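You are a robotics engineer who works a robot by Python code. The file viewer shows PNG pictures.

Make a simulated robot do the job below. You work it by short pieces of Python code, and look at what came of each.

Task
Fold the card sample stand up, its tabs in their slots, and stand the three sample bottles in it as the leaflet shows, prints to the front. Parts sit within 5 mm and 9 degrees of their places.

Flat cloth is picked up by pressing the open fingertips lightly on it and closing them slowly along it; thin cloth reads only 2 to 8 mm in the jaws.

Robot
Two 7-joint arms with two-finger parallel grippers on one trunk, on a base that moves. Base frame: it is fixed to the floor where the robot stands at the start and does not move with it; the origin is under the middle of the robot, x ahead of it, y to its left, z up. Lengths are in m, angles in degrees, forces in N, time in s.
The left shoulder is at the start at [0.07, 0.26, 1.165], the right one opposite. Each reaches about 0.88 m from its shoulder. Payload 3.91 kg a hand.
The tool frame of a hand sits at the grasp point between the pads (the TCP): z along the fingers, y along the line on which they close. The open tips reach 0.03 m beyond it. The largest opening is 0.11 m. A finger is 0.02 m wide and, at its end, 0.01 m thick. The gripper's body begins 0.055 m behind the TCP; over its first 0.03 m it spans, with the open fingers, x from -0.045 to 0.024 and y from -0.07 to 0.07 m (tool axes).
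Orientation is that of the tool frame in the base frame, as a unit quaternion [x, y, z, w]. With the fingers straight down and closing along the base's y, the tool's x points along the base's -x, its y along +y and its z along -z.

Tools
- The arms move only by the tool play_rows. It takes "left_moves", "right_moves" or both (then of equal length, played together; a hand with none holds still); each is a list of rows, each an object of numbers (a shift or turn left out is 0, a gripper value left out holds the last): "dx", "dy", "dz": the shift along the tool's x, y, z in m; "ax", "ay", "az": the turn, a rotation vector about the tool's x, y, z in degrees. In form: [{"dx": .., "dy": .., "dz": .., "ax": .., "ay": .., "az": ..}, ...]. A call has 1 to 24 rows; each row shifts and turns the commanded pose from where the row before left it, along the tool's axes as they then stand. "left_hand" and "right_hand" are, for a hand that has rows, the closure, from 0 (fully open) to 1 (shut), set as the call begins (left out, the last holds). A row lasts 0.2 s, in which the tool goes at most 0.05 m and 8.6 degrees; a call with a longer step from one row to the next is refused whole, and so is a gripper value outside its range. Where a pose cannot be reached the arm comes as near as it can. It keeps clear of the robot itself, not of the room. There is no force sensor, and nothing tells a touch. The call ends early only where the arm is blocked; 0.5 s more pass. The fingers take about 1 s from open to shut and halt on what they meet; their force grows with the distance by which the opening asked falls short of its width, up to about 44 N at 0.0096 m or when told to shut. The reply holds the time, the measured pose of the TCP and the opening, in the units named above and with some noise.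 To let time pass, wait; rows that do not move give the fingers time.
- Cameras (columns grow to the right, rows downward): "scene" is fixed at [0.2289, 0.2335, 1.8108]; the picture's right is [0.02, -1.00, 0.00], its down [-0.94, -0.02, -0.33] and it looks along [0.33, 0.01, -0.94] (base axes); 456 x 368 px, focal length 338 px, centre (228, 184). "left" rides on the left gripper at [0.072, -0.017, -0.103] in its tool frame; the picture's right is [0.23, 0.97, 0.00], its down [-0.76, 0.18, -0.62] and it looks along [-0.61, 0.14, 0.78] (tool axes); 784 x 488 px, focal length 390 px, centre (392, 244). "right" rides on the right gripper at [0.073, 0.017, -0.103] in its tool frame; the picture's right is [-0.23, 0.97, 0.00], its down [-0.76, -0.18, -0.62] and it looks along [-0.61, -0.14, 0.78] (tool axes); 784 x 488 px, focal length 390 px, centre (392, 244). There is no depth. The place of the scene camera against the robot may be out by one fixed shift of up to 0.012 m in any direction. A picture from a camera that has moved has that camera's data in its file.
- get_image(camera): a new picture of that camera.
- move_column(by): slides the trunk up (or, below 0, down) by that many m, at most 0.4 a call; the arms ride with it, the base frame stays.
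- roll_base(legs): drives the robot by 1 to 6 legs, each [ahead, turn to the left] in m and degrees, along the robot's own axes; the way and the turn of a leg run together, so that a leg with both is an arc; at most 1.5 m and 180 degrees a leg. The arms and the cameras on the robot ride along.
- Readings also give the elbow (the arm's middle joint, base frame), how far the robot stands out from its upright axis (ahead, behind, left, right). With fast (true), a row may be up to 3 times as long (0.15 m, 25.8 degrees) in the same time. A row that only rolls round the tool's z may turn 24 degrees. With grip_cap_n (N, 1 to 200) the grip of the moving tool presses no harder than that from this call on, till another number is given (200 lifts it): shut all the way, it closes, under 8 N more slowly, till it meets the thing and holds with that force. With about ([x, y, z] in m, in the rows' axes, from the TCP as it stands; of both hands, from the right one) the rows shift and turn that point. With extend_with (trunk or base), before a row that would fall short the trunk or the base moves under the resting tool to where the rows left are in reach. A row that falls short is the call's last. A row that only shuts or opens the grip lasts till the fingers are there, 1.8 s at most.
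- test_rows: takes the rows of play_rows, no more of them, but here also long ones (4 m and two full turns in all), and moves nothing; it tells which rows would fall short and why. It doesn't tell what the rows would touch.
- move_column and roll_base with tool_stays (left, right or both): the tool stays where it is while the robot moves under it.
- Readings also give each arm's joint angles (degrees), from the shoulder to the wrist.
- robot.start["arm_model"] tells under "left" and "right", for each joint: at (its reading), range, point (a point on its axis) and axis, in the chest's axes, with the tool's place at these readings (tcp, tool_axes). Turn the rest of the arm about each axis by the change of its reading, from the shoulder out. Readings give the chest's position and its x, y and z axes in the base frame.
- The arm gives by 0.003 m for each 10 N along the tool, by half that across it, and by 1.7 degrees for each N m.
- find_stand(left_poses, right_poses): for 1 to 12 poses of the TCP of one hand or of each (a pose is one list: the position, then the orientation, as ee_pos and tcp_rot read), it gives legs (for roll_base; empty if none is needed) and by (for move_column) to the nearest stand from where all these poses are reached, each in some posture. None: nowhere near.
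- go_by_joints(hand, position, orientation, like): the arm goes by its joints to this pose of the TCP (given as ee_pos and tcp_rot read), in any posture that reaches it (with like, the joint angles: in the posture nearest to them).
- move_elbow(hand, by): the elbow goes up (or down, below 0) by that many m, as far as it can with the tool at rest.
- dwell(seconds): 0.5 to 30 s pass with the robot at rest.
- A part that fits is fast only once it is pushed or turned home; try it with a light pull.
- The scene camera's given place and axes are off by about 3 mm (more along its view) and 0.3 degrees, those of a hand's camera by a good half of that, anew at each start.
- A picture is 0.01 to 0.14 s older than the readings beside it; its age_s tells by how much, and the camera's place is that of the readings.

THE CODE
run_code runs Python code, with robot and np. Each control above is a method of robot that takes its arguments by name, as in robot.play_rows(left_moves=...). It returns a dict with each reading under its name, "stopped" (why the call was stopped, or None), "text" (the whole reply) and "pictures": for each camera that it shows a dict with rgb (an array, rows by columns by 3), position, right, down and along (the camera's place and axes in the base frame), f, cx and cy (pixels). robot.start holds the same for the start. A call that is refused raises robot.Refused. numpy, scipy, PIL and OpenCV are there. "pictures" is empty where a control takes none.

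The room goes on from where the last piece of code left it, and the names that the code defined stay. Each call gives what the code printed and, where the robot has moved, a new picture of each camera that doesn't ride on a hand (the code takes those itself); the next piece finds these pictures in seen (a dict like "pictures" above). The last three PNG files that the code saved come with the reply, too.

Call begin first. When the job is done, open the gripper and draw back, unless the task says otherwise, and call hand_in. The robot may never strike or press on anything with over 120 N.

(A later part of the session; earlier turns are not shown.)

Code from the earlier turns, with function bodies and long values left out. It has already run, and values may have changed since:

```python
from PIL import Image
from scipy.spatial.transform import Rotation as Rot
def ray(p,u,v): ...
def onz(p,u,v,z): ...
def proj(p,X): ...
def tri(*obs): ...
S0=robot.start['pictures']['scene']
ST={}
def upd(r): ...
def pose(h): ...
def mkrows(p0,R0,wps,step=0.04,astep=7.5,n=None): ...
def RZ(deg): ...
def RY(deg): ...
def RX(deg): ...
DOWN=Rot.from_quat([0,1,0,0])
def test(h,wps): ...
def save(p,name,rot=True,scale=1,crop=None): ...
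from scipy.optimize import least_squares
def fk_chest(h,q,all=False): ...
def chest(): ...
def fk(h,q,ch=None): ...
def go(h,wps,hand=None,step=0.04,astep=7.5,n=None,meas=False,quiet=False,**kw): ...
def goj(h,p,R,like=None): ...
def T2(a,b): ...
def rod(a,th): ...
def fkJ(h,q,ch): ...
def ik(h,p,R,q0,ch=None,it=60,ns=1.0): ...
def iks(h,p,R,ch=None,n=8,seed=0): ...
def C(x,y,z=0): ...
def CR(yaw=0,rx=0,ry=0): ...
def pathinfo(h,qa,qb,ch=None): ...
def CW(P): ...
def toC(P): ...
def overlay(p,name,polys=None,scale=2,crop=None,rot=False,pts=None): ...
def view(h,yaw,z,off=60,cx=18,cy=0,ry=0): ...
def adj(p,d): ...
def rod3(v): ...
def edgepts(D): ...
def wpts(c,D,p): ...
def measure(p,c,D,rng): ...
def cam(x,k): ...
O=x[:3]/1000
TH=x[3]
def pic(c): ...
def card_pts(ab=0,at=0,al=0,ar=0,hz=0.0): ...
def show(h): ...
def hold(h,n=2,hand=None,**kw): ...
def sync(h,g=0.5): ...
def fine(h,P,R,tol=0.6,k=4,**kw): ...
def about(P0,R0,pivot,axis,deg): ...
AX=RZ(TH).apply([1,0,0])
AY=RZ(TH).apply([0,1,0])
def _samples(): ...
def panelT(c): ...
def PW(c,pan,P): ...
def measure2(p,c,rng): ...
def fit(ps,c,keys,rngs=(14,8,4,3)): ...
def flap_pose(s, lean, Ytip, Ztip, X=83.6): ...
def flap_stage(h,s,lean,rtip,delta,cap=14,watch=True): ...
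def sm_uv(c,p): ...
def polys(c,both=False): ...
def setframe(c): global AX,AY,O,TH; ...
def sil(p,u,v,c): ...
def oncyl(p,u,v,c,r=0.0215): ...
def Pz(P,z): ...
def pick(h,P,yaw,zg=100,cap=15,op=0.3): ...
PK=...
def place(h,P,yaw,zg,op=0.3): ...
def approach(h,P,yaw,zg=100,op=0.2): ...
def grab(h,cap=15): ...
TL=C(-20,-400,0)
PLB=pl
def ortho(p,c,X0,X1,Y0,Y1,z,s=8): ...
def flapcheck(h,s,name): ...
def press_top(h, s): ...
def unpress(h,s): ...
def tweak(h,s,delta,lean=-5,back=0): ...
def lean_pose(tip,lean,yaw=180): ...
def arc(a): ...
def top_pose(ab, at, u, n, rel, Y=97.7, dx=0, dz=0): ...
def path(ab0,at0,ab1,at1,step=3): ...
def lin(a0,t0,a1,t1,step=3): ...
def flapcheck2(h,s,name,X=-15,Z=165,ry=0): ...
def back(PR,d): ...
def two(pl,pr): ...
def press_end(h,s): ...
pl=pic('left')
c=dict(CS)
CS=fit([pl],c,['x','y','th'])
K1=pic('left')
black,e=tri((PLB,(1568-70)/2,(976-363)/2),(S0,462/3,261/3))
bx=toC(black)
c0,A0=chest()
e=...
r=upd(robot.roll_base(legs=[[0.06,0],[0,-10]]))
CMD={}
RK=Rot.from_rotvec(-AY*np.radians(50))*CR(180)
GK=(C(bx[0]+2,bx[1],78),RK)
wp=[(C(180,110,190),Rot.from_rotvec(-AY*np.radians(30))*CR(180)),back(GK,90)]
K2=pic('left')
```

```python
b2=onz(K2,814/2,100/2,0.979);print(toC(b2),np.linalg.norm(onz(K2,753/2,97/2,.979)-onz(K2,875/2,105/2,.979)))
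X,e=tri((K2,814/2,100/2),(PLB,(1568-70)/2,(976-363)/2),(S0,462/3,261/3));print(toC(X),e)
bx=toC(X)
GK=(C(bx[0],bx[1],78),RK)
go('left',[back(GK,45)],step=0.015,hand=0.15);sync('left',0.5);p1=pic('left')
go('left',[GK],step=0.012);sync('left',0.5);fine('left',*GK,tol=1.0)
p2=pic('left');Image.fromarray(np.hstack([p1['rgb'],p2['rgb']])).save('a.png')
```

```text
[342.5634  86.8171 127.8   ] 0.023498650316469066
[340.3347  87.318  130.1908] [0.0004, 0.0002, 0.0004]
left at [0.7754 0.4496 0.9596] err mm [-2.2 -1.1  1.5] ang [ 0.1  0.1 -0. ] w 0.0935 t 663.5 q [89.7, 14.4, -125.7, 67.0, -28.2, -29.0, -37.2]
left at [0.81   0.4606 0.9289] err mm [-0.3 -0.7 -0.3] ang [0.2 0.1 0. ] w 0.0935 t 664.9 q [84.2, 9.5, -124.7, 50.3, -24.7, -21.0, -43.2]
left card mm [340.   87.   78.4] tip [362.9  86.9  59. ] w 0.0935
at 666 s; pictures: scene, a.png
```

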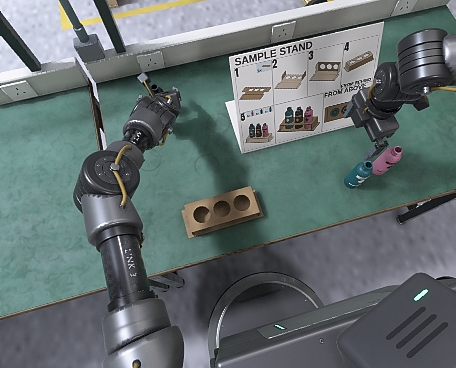

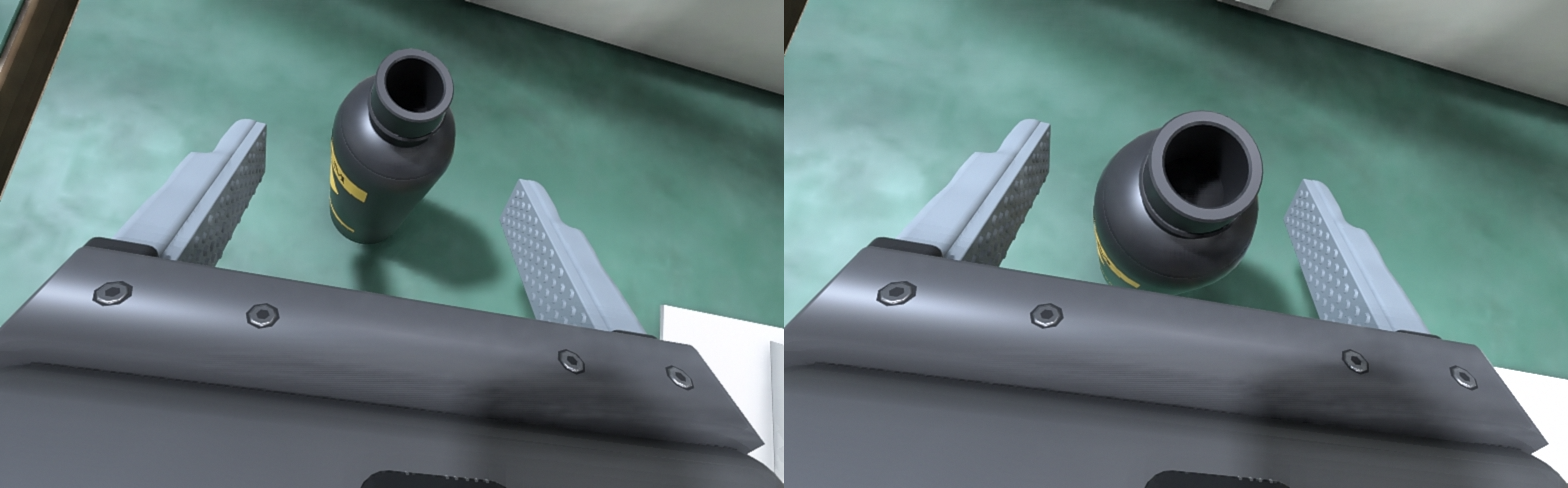

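```python
zb=grab('left',cap=18)
KP=(125,140)
wp=[(C(bx[0],bx[1],100),RK),(C(KP[0],KP[1],100),RK)]
t=test('left',wp+[(C(KP[0],KP[1],78),RK)]);print(t);assert 'every row' in t
go('left',wp[:1],step=0.008);go('left',wp[1:],step=0.018);sync('left',0.6)
p1=pic('left')
go('left',(C(KP[0],KP[1],zb+6),RK),step=0.008);sync('left',0.5)
go('left',(C(KP[0],KP[1],zb-0.8),RK),step=0.002);hold('left');show('left')
hold('left',7,hand=0.15)
p2=pic('left');Image.fromarray(np.hstack([p1['rgb'],p2['rgb']])).save('a.png')
```

```text
left card mm [340.6  87.3  78.1] tip [363.6  87.1  58.8] w 0.0435
every row is in reach
left at [0.8122 0.4619 0.9511] err mm [ 1.9  0.6 -0.1] ang [-0.3 -0.1 -0.1] w 0.0435 t 671.8 q [86.6, 10.9, -123.4, 53.3, -26.5, -21.3, -42.7]
left at [0.5881 0.4467 0.9528] err mm [-1.2  1.8  1.6] ang [-0.4 -0.1 -0.2] w 0.0435 t 674.7 q [91.8, 34.8, -122.4, 113.3, -39.0, -57.9, -27.2]
left at [0.5892 0.4447 0.936 ] err mm [-0.1 -0.2  0.7] ang [ 0.2 -0.2 -0.1] w 0.0435 t 676.4 q [89.0, 33.8, -124.6, 110.6, -32.5, -59.2, -31.9]
left at [0.5899 0.4438 0.9293] err mm [ 0.6 -1.1  0.8] ang [ 0.2 -0.3 -0.1] w 0.0435 t 677.4 q [88.3, 33.6, -125.2, 109.7, -30.3, -59.3, -33.4]
left card mm [125.1 138.6  78.1] tip [148.2 138.6  59. ] w 0.0435
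at 680 s; pictures: scene, a.png
```

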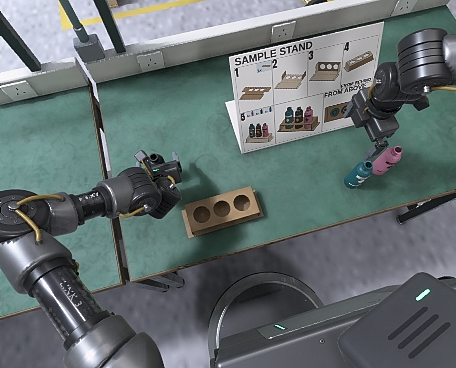

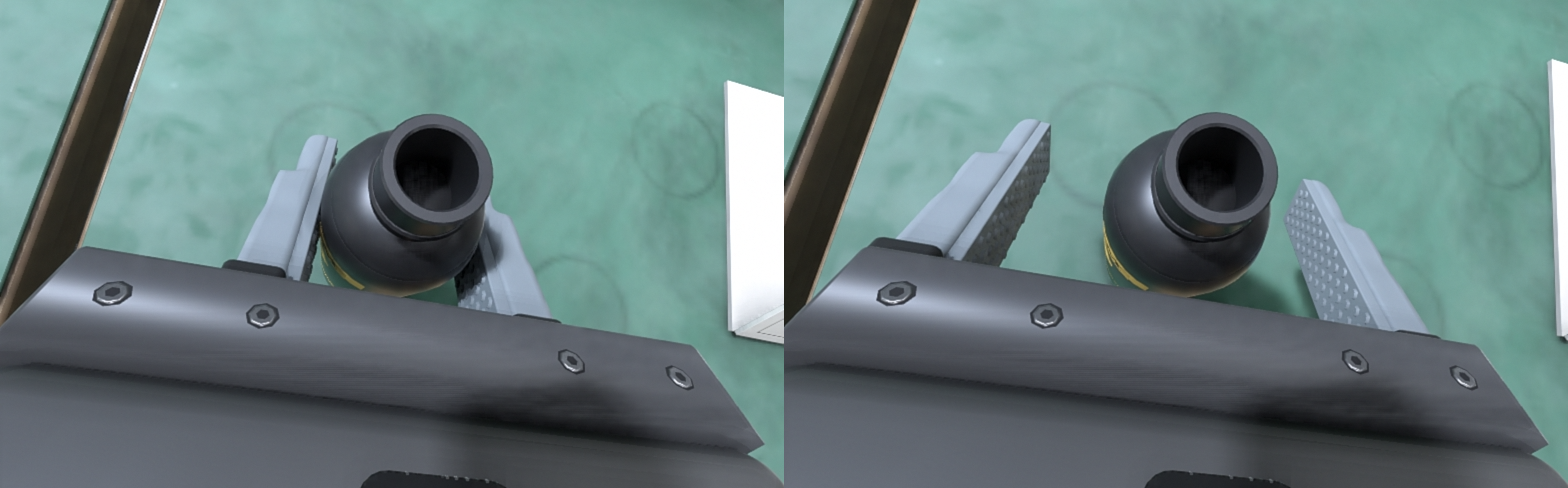

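```python
G=CMD['left']
wp=[back(G,70),(C(KP[0]-20,KP[1],205),Rot.from_rotvec(-AY*np.radians(20))*CR(180)),(C(KP[0]+10,KP[1],200),CR(180))]
print(test('left',wp))
go('left',wp,step=0.02);sync('left',0.6);upd(robot.dwell(seconds=.5));K1=pic('left');print(ST['left_joint angles'])
go('left',[(C(KP[0]-5,KP[1]+45,185),RZ(TH+276)*RY(-12)*DOWN)]);sync('left',0.6);upd(robot.dwell(seconds=.5));K2=pic('left')
save(K1,'a',rot=False,crop=(250,0,550,270),scale=4);save(K2,'b',rot=False,crop=(250,30,550,300),scale=4)
```

```text
every row is in reach
left at [0.6001 0.4491 1.0512] err mm [ 1.3  1.1 -0. ] ang [-0.1  0.3 -0.3] w 0.0933 t 683.1 q [107.1, 21.2, -117.9, 78.4, -72.1, 20.1, -33.2]
[107.1, 21.3, -117.9, 78.5, -72.0, 19.9, -33.0]
left at [0.5714 0.4867 1.0368] err mm [0.8 0.6 0.6] ang [ 0.1 -0.1  0.2] w 0.0933 t 686.6 q [100.0, 36.7, -105.5, 84.6, -71.2, 15.7, 56.4]
at 687 s; pictures: scene, a.png, b.png
```

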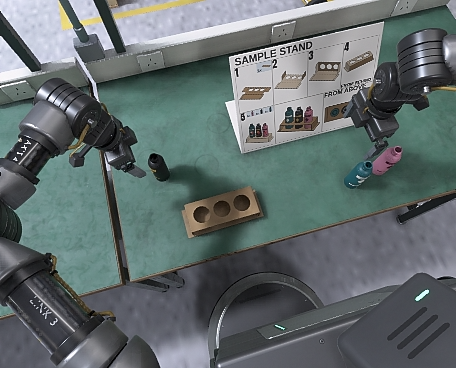

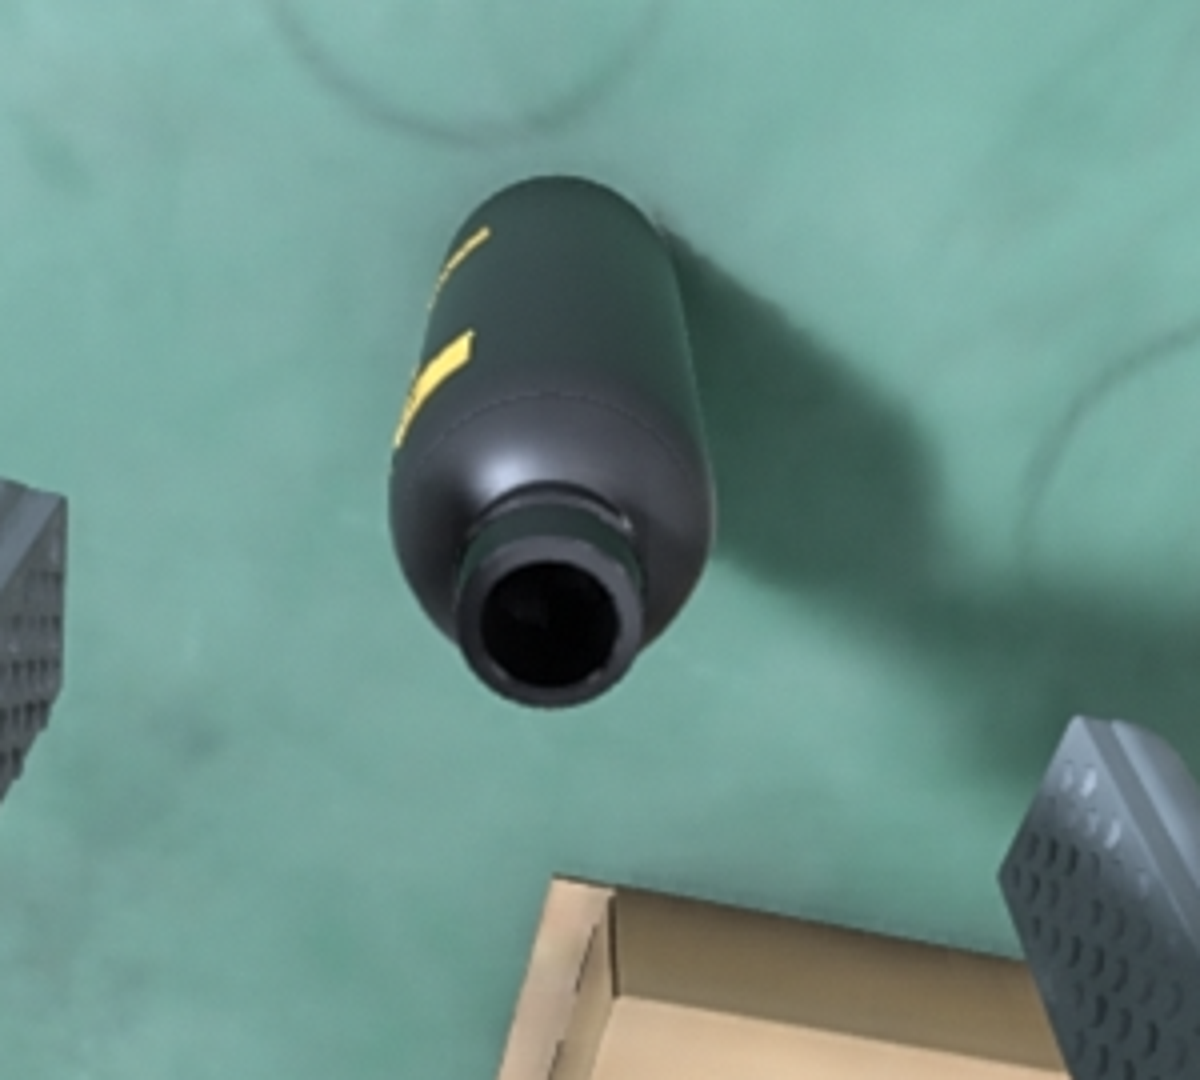

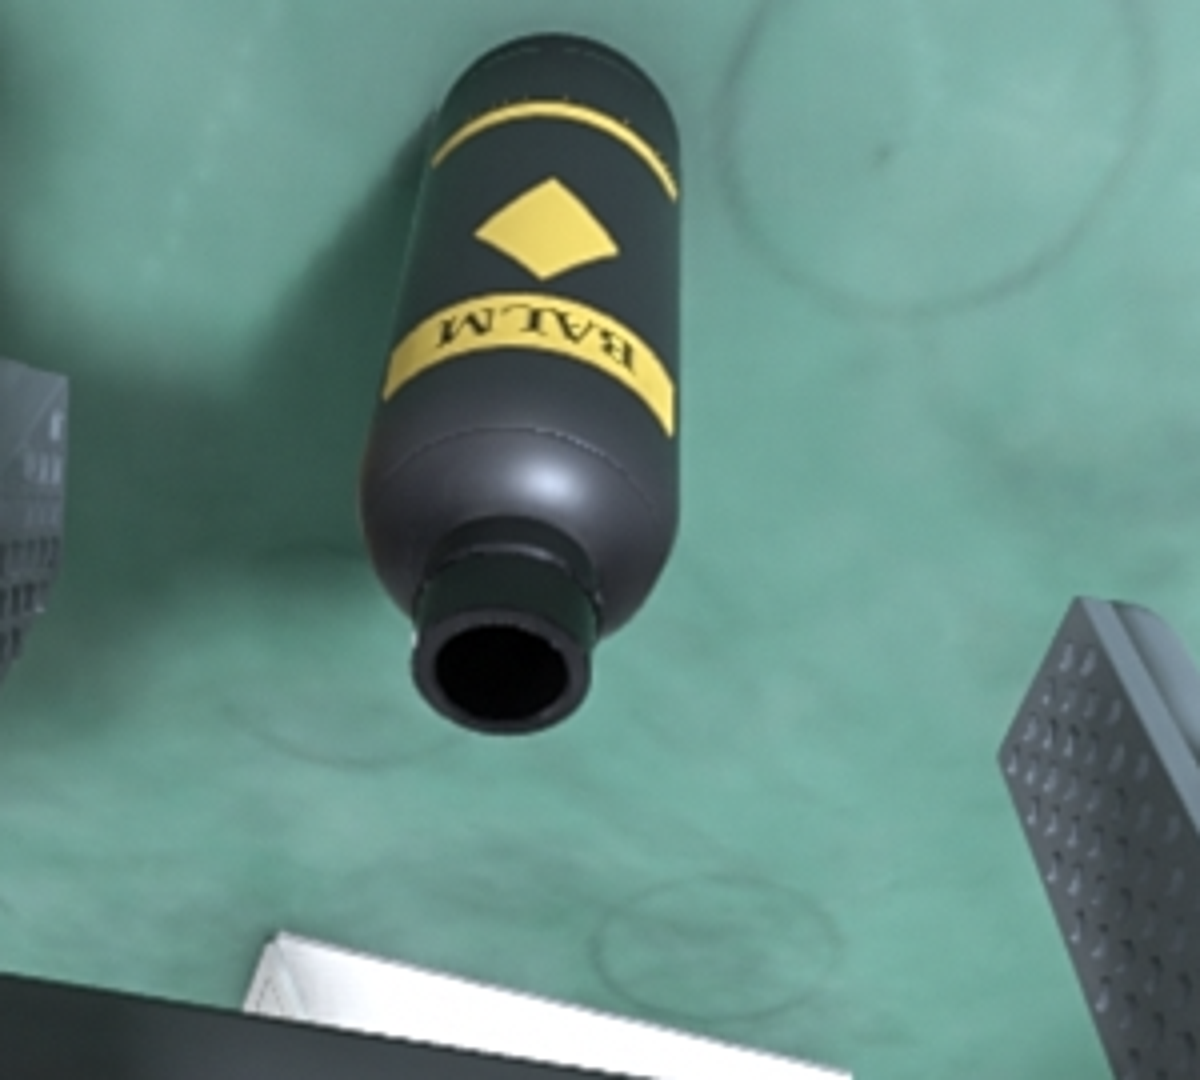

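```python
black,e=tri((K1,250+548/4,623/4),(K2,250+501/4,30+672/4));print(toC(black),e)
d=[oncyl(K2,250+u/4,30+v/4,black,.0227) for u,v in((553,178),(543,280),(474,234),(620,252))];print(d)
dirK=np.mean([x[0] for x in d]);print(dirK,'band end',oncyl(K1,250+472/4,345/4,black,.0227))
yK=90+dirK
p=approach('left',black,yK)
```

```text
[124.8165 137.8187 127.9968] [0.0, 0.0]
[(np.float64(102.89243011089461), np.float64(44.61294043707231)), (np.float64(102.52661984956802), np.float64(73.2188434618698)), (np.float64(130.65755879892572), np.float64(58.671091196123015)), (np.float64(74.20700079796511), np.float64(58.39604680621535))]
102.57090238933837 band end (np.float64(40.81735912253555), np.float64(85.03144141392794))
left at [0.59   0.4422 1.0515] err mm [ 0.2 -0.5  0.3] ang [-0.1 -0.3 -0.1] w 0.0876 t 689.9 q [109.5, 21.7, -121.6, 83.7, -67.7, 20.5, -15.8]
left at [0.5883 0.4416 0.9671] err mm [-1.5 -1.1  0.9] ang [-0.1 -0.1  0.1] w 0.0876 t 691.2 q [100.3, 21.1, -122.7, 81.0, -62.5, 13.8, -16.3]
left card mm [124.5 138.5 100.4] tip [124.5 138.5  70.4] w 0.0876
at 694 s; pictures: scene, a.png
```

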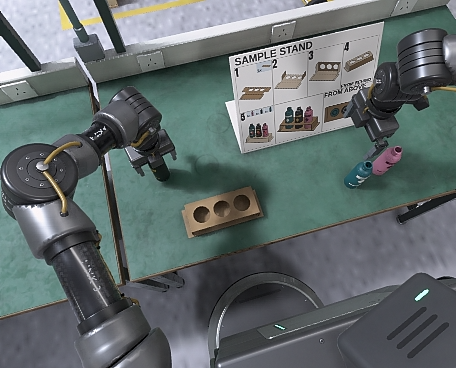

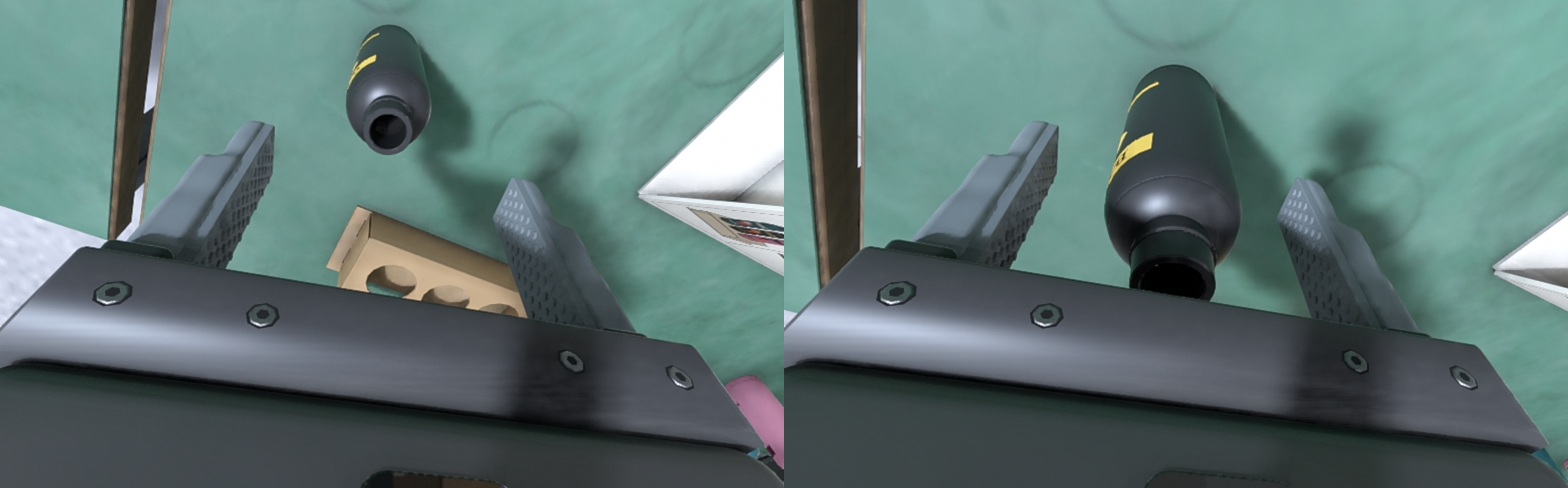

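```python
zb=grab('left',cap=18)
pg=pic('left');Pg,Rg=pose('left')
def circ(cx,cy,z,r,n=40):
    a=np.linspace(0,2*np.pi,n,endpoint=False);return np.c_[cx+r*np.cos(a),cy+r*np.sin(a),z+0*a]
go('left',(Pz(black,165),CR(yK)),step=0.012)
go('left',(C(-38.5,0,165),CR(270)),step=0.02);sync('left',0.6)
Ro=RZ(TH+55)*RY(-35)*DOWN
wp=[(C(-60,-260,210),CR(80)),(C(-110,-170,110),Ro)]
print(test('right',wp));go('right',wp);sync('right',.5)
fine('left',C(-38.5,0,152),CR(270),tol=0.7)
pl=pic('left');pr=pic('right')
CS.update(at=92,ab=88);CS=fit([pl,pr],CS,['x','y','th'],rngs=(6,4,3));setframe(CS)
def bpolys(h,zg):
    t=toC(pose(h)[0]);d={'b0':circ(t[0],t[1],t[2]-zg-1.3+3,22.7),'b1':circ(t[0],t[1],t[2]-zg+98,22.7)}
    for i,y in enumerate((58.5,0,-58.5)): d['h%d'%i]=circ(-38.5,y,43.7,23.7)
    return d
overlay(pl,'a',bpolys('left',zb),scale=4,crop=(250,0,550,250));overlay(pr,'b',bpolys('left',zb),rot=True)
```

```text
left card mm [125.3 137.1 101.1] tip [125.3 137.   71.1] w 0.0443
left at [0.5892 0.4429 1.0166] err mm [-0.6  0.2  0.4] ang [-0.1 -0.   0.2] w 0.0443 t 701.3 q [105.5, 21.7, -122.2, 83.0, -65.3, 17.5, -15.7]
left at [0.4755 0.2586 1.0156] err mm [-1.6 -2.6 -0.6] ang [0.1 0.1 0.1] w 0.0443 t 704.0 q [104.4, 11.7, -110.5, 115.9, -68.3, 5.4, 103.4]
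every row is in reach
right at [0.4617 0.076  0.9619] err mm [ 0.1 -1.4  0.7] ang [ 0.2 -0.2 -0. ] w 0.11 t 706.9 q [83.4, 28.5, -111.0, 140.6, -49.2, -48.5, 127.4]
left card mm [-38.2   0.2 152.4] tip [-38.    0.2 122.4] w 0.0443
fit {'x': 511.6, 'y': 274.6, 'th': 19.8} rms 0.76 n per panel [28 19 12  0  7]
at 708 s; pictures: scene, a.png, b.png
```

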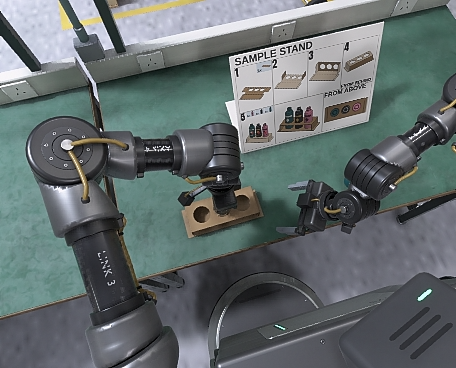

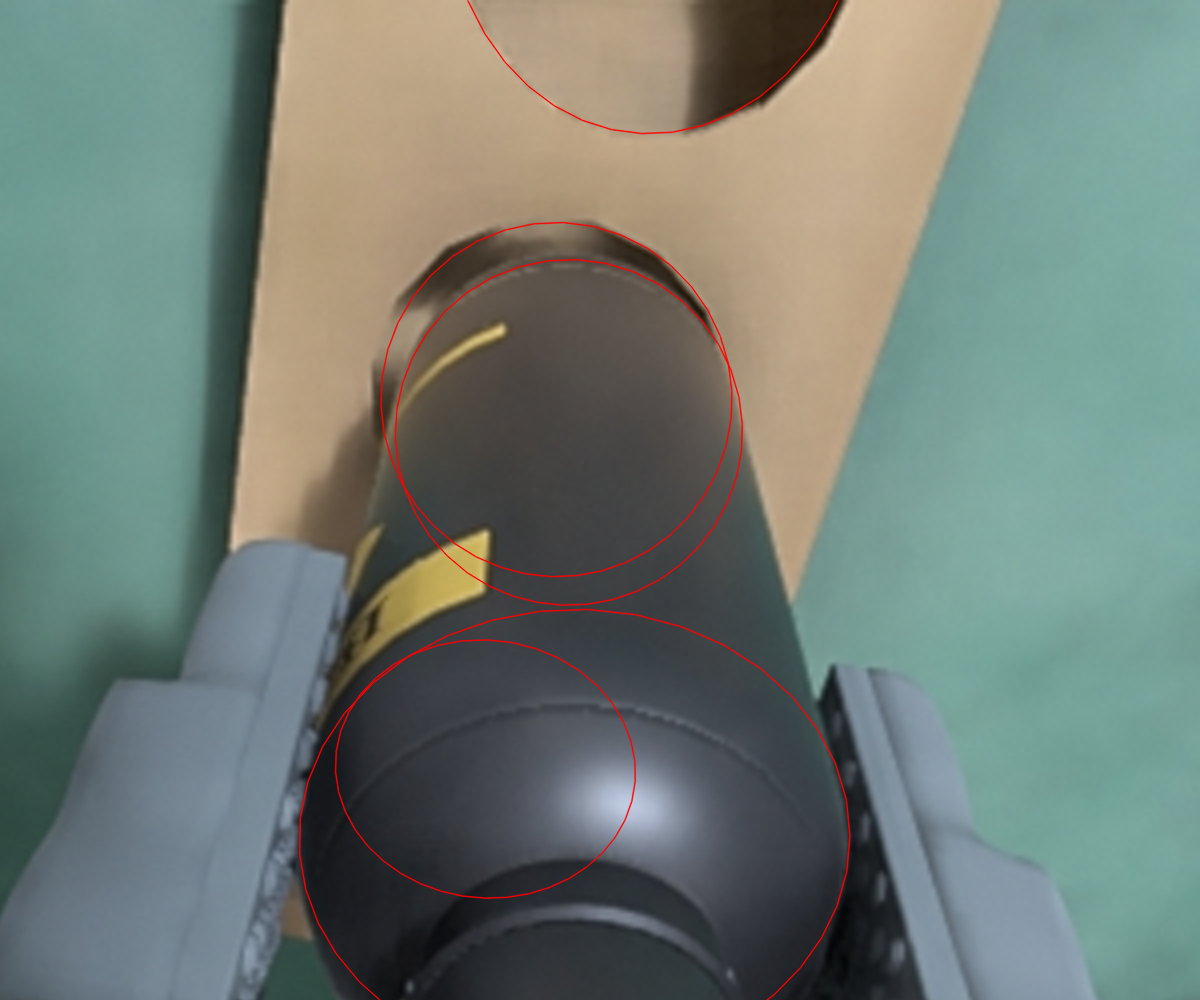

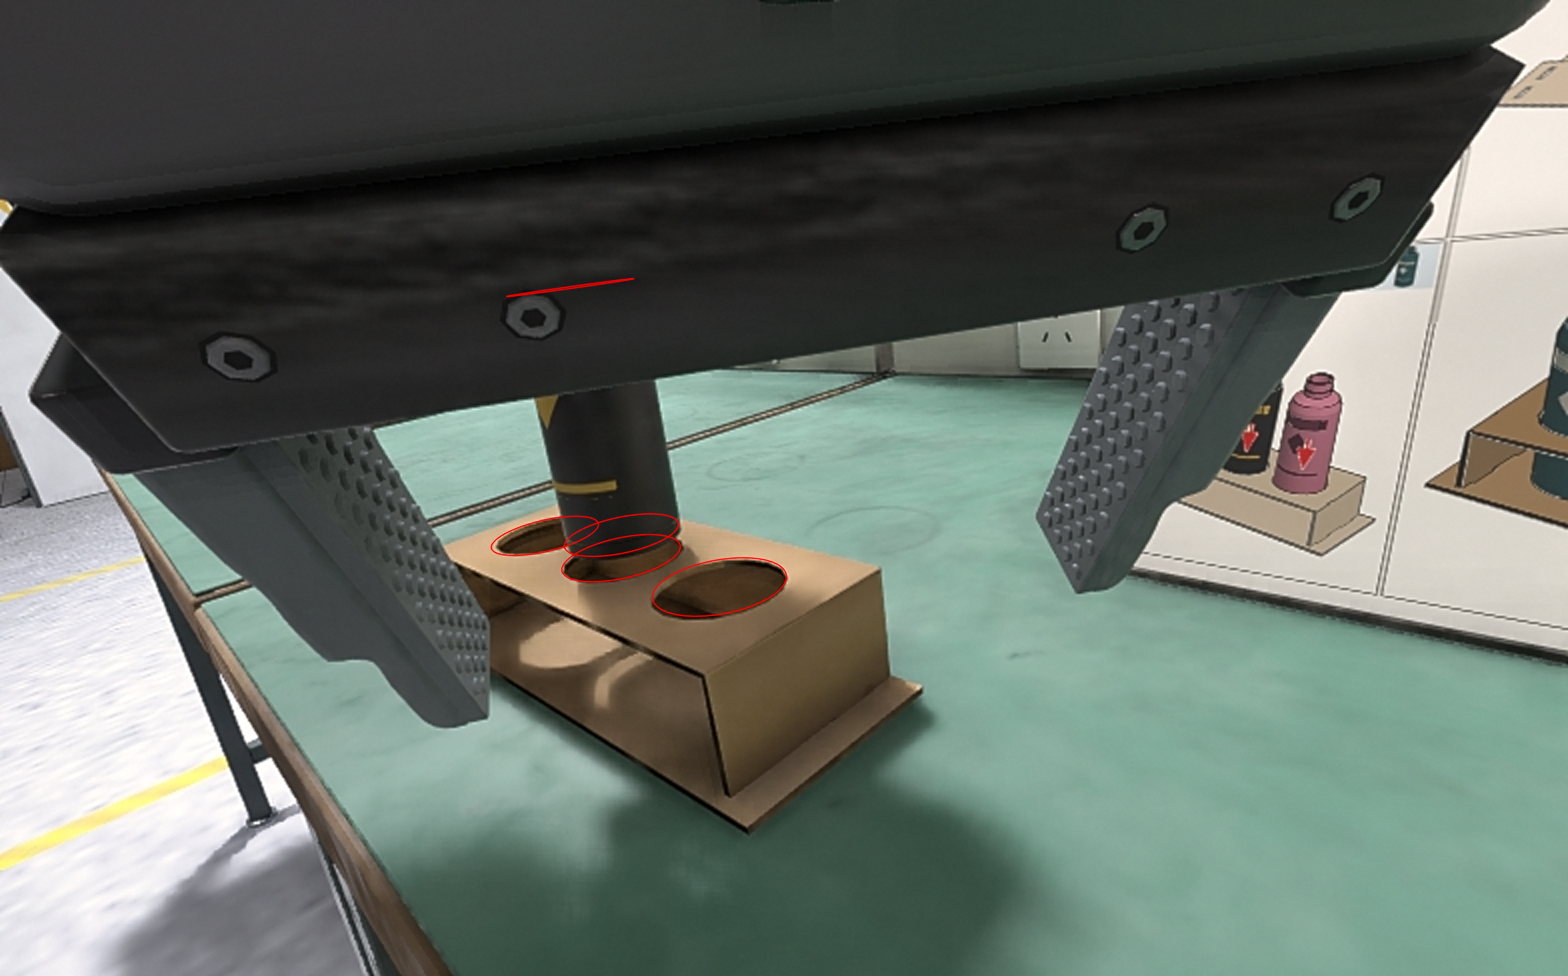

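```python
print(toC(pose('left')[0]))
overlay(pl,'a',polys(CS,True),scale=4,crop=(250,0,550,250));overlay(pr,'b',polys(CS,True),rot=True,scale=4,crop=(300,50,600,260))
overlay(seen['scene'],'c',polys(CS),scale=7,crop=(165,165,280,250))
```

```text
[-36.6983  -0.6985 152.4   ]
at 708 s; pictures: a.png, b.png, c.png
```

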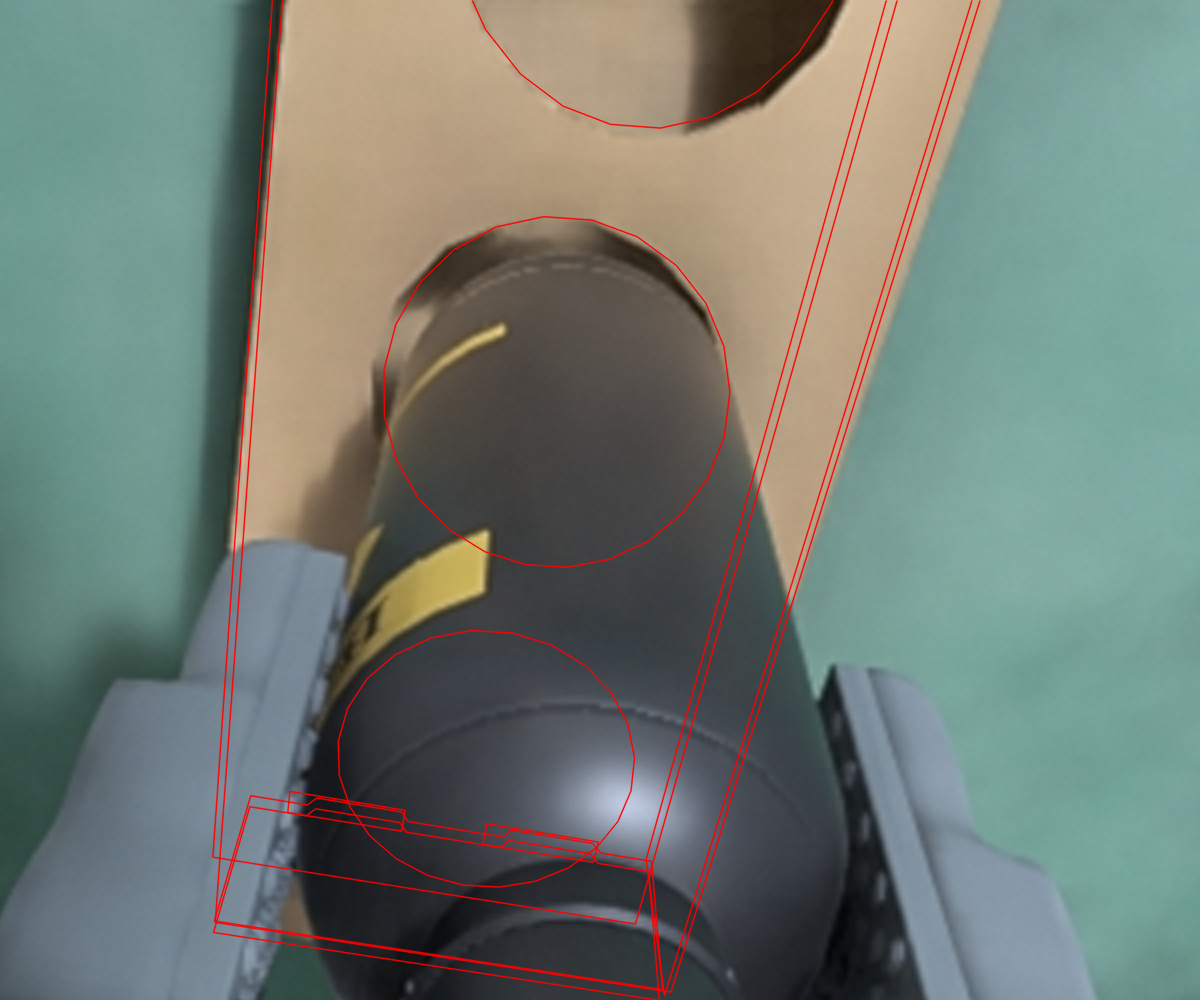

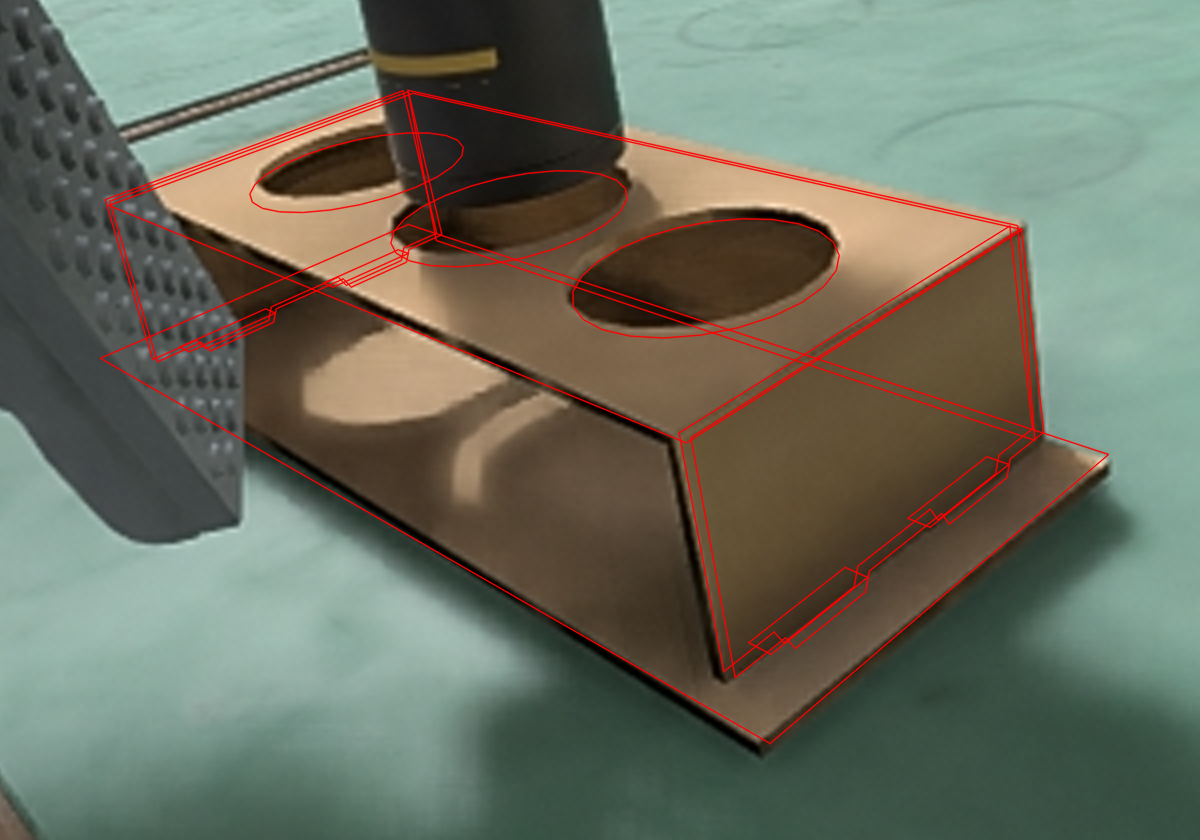

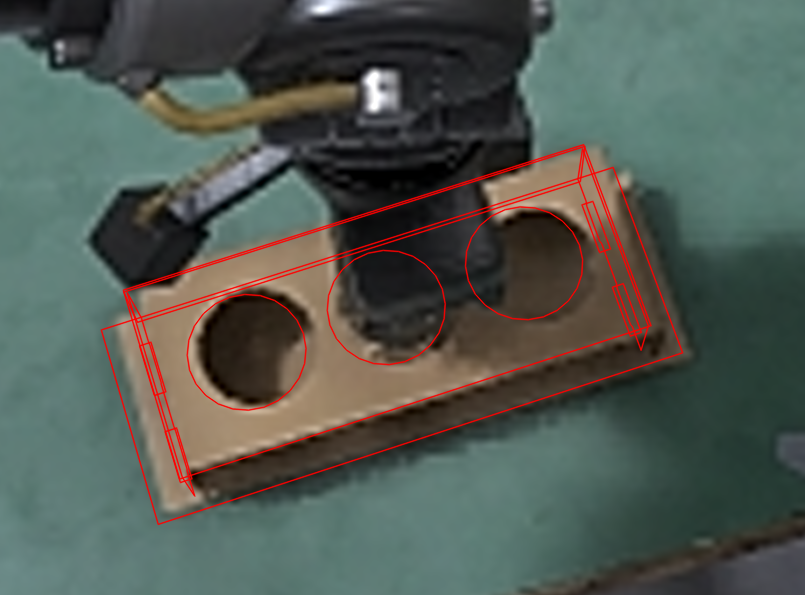

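```python
CS.update(x=513.7,y=273.1,th=18.0);setframe(CS)
def bp(p,pts,z,x0=250,y0=0,s=4): return np.array([toC(onz(p,x0+u/s,y0+v/s,O[2]+z/1000)) for u,v in pts])
def cfit(P,r):
    s=least_squares(lambda c:np.linalg.norm(P[:,:2]-c,axis=1)-r,P[:,:2].mean(0)+[0,-10]);return s.x,np.round(s.fun,1)
print('tcp',toC(pose('left')[0]))
print('mid hole',cfit(bp(pl,[(372,365),(396,303),(445,250),(497,228),(590,222),(660,252),(712,325)],43.5),23.8))
P=bp(pl,[(688,133),(765,103),(827,42)],43.5);print(np.linalg.norm(P[:,:2]-[-39,58.5],axis=1))
print('back edge',bp(pl,[(1000,2),(797,595)],43.5),'front edge',bp(pl,[(284,2),(232,530)],43.5))
zbot=toC(pose('left')[0])[2]-zb-1.3
print('bottle ring',zbot,cfit(bp(pl,[(565,265),(470,295),(650,285),(520,270),(610,271)],zbot+3),22.7))
T=pose('left')[0]
print('sides',[round(sil(pl,250+u/4,v/4,T)*1000,1) for u,v in((378,470),(364,520),(745,440),(795,610))])
print('shoulder ring',cfit(bp(pl,[(575,704),(420,750),(750,757),(660,718),(490,718)],zbot+107),22.7))
```

```text
tcp [-38.2031   0.216  152.4   ]
mid hole (array([-41.1279,   1.2281]), array([ 0.4,  0.1, -0. , -0.5, -0.1,  0.4,  0.1]))
[22.2742 22.0391 22.0258]
back edge [[ -0.219   58.7258  43.5   ]
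 [  0.1192 -17.1983  43.5   ]] front edge [[-81.4148  39.9117  43.5   ]
 [-81.228  -25.7645  43.5   ]]
bottle ring 50.00000000000003 (array([-38.3099,  -0.3839]), array([-0. , -0.1,  0.1,  0.1, -0.1]))
sides [np.float64(-23.1), np.float64(-23.3), np.float64(22.1), np.float64(22.6)]
shoulder ring (array([-37.2239,  -3.587 ]), array([ 0.3, -0.3, -0.2, -0. ,  0.1]))
at 708 s; pictures: none, as the robot has not moved
```

```python
def shiftframe(dx,dy,dth=0):
    P=C(dx,dy,0)*1000;CS.update(x=P[0],y=P[1],th=CS['th']+dth);setframe(CS)
shiftframe(-2.5,1.0)
fine('left',C(-38.5,0.2,147.5),CR(270),tol=0.6,k=5)
pl=pic('left');pr=pic('right')
overlay(pl,'a',bpolys('left',zb),scale=5,crop=(300,10,490,170));overlay(pr,'b',{},rot=True,scale=6,crop=(400,150,560,260))
```

```text
left card mm [-38.9   0.  147.5] tip [-38.8   0.1 117.5] w 0.0443
at 709 s; pictures: scene, a.png, b.png
```

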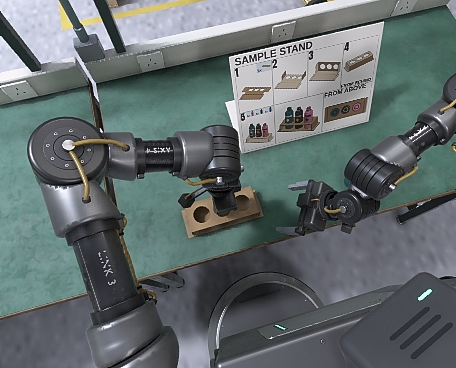

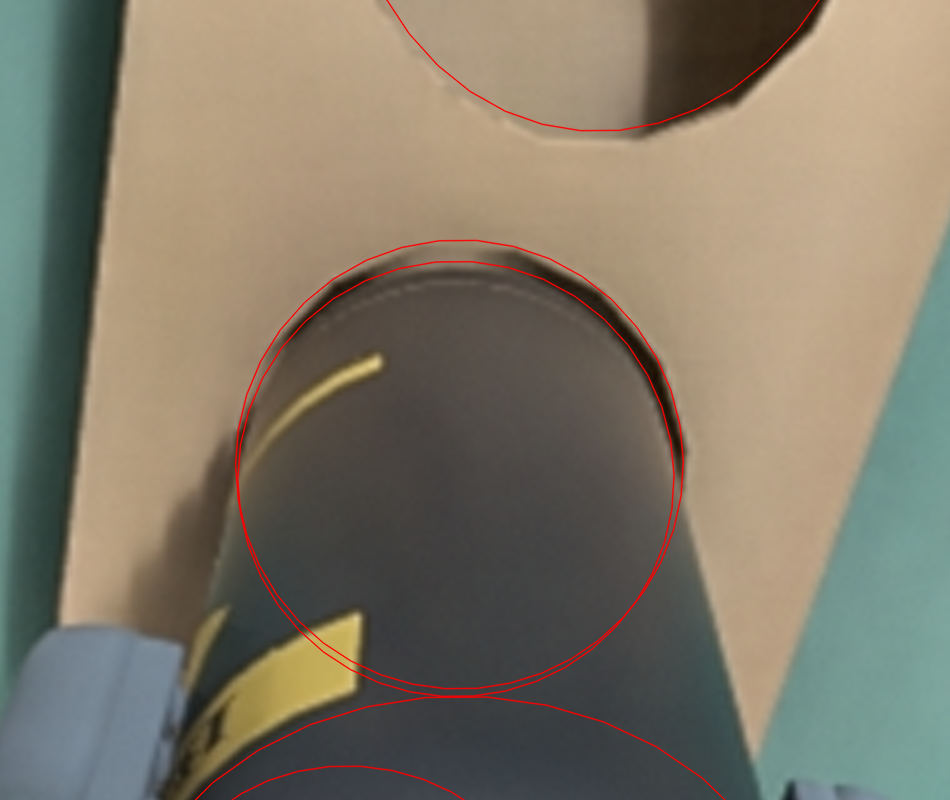

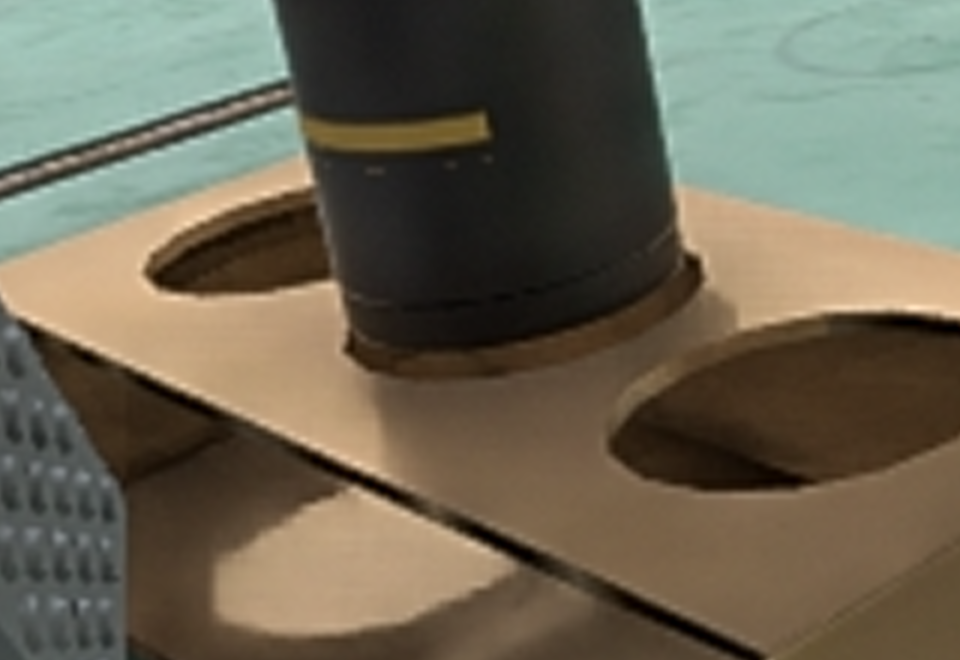

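```python
def insert(h,X,Y,yaw,zg):
    for z in (zg+42,zg+36,zg+20,zg+8):
        go(h,(C(X,Y,z),CR(yaw)),step=0.002 if z>zg+30 else 0.004,quiet=True);hold(h,1)
        t=toC(pose(h)[0]);print(round(z,1),np.round(t,1))
        if t[2]-z>3: print('blocked?');return False
    go(h,(C(X,Y,zg+1.8),CR(yaw)),step=0.002,quiet=True);hold(h,2);show(h);return True
ok=insert('left',-38.1,0,270,zb)
pl=pic('left');pr=pic('right');save(pl,'a',rot=False,crop=(200,0,600,300),scale=2.5);save(pr,'b',crop=(300,50,600,300),scale=3.5)
```

```text
143.1 [-37.3   0.2 141.2]
137.1 [-36.3   1.2 136.8]
121.1 [-37.7  -0.5 120.5]
109.1 [-36.3   1.1 107.4]
left card mm [-37.   -1.1 102.3] tip [-36.7  -1.1  72.3] w 0.0443
at 717 s; pictures: scene, a.png, b.png
```

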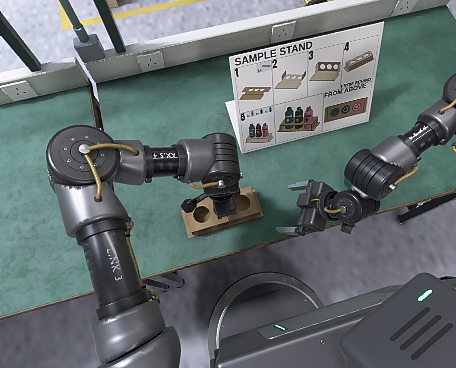

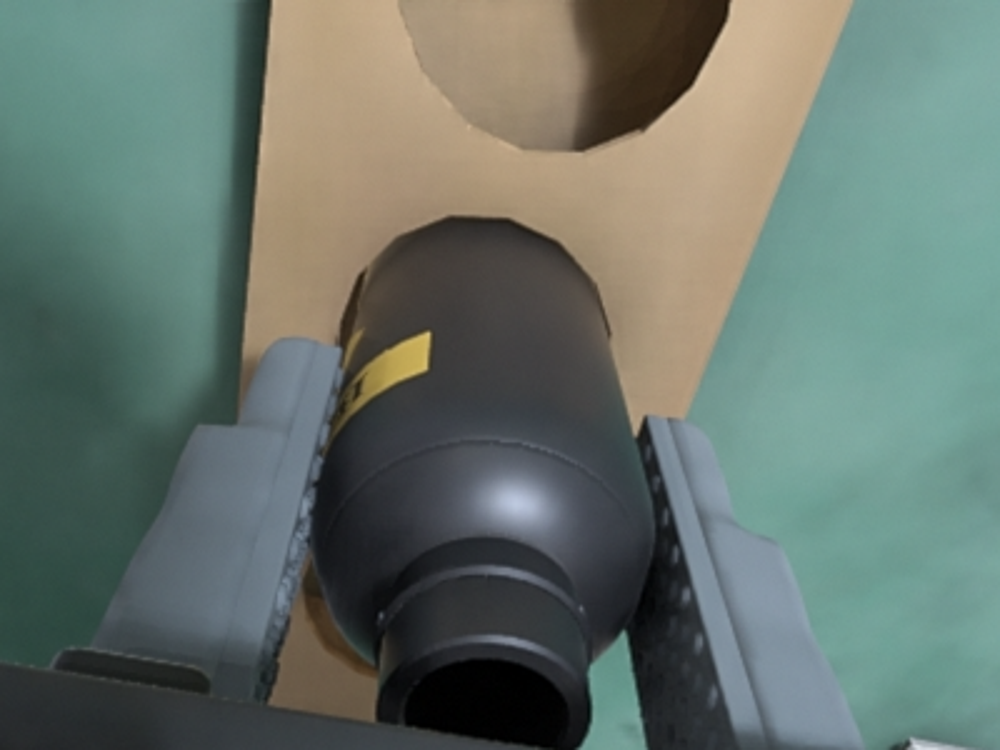

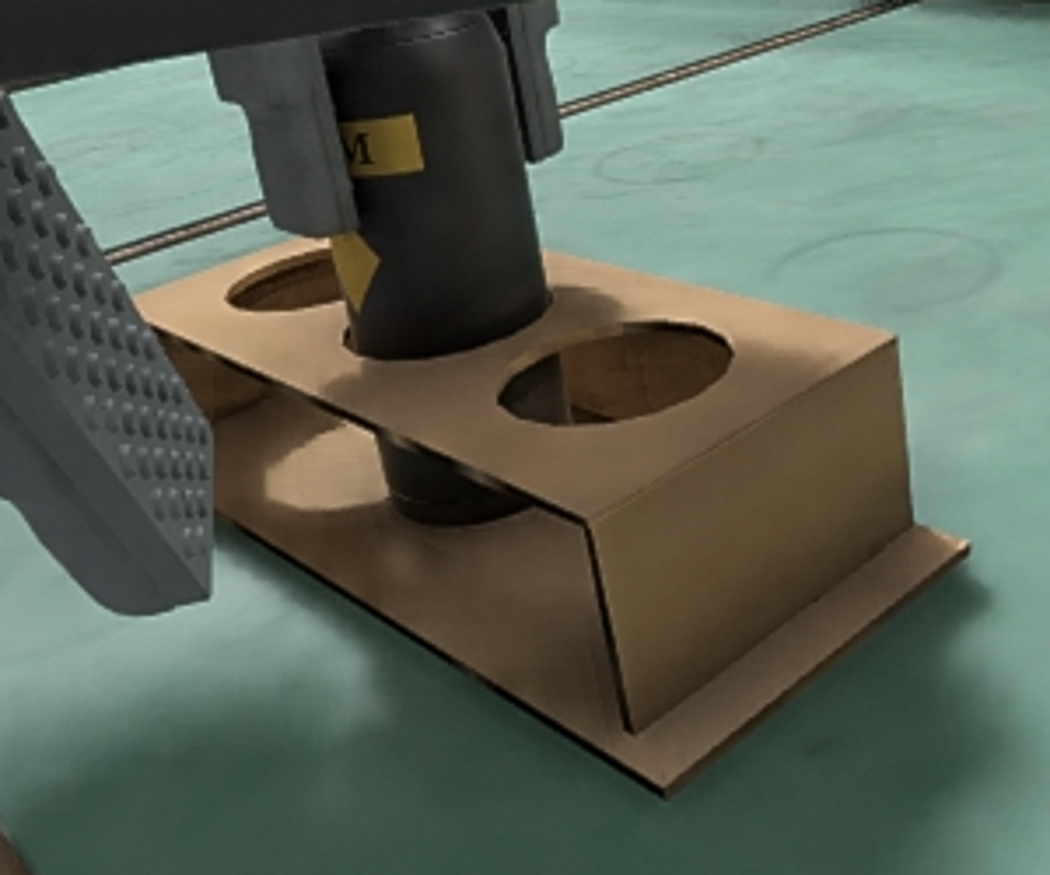

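```python
hold('left',7,hand=0.35);show('left')
go('left',(C(-37.5,-0.5,200),CR(270)),step=0.012)
go('left',(C(-40,200,210),CR(270)),hand=0.0);sync('left',0.5)
pr=pic('right');save(pr,'c',crop=(300,50,600,300),scale=3)
tl=toC(TL);pk=toC(PK);print(tl,pk)
go('right',[(C(-80,-230,200),CR(70)),(C(-50,-400,215),CR(110))])
go('right',[(C(-30,-440,215),CR(180))]);sync('right',0.6);upd(robot.dwell(seconds=.5));B1=pic('right');print(ST['right_joint angles'])
save(B1,'a',rot=False,crop=(150,0,650,300),scale=3)
for yaw in (10,20,30,340):
    w=[(C(-60,-440,215),CR(110 if yaw<180 else 260)),(C(-85,-445,205),RZ(TH+yaw)*RY(-8)*DOWN)]
    print(yaw,test('right',w))
```

```text
left card mm [-36.1  -0.3 102.4] tip [-36.1  -0.3  72.4] w 0.0714
left at [0.4767 0.2639 1.0524] err mm [1.2 2.7 1.2] ang [ 0.1  0.1 -0. ] w 0.0714 t 721.0 q [109.0, 13.1, -108.1, 117.6, -69.6, 10.3, 104.0]
left at [0.4162 0.4541 1.0633] err mm [5.  3.  2.1] ang [-0.2 -0.  -0.2] w 0.1101 t 722.7 q [116.1, 43.5, -117.4, 126.3, -71.8, 9.9, 80.5]
[ -59.5161 -399.6162    0.    ] [ -41.8198 -490.0974    0.    ]
right at [ 0.5841 -0.1182  1.0641] err mm [-3.   4.4 -2.1] ang [ 0.2  0.3 -0.1] w 0.11 t 725.5 q [118.1, 45.5, -119.7, 128.3, -71.0, 10.1, 58.7]
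right at [ 0.6159 -0.1535  1.0666] err mm [-2.5  1.   0.4] ang [-0.   0.2  0.1] w 0.11 t 728.0 q [119.1, 49.5, -122.0, 121.4, -72.8, 11.3, -22.4]
[119.1, 49.5, -122.0, 121.4, -72.8, 11.3, -22.2]
10 every row is in reach
20 every row is in reach
30 every row is in reach
340 every row is in reach
at 729 s; pictures: scene, c.png, a.png
```

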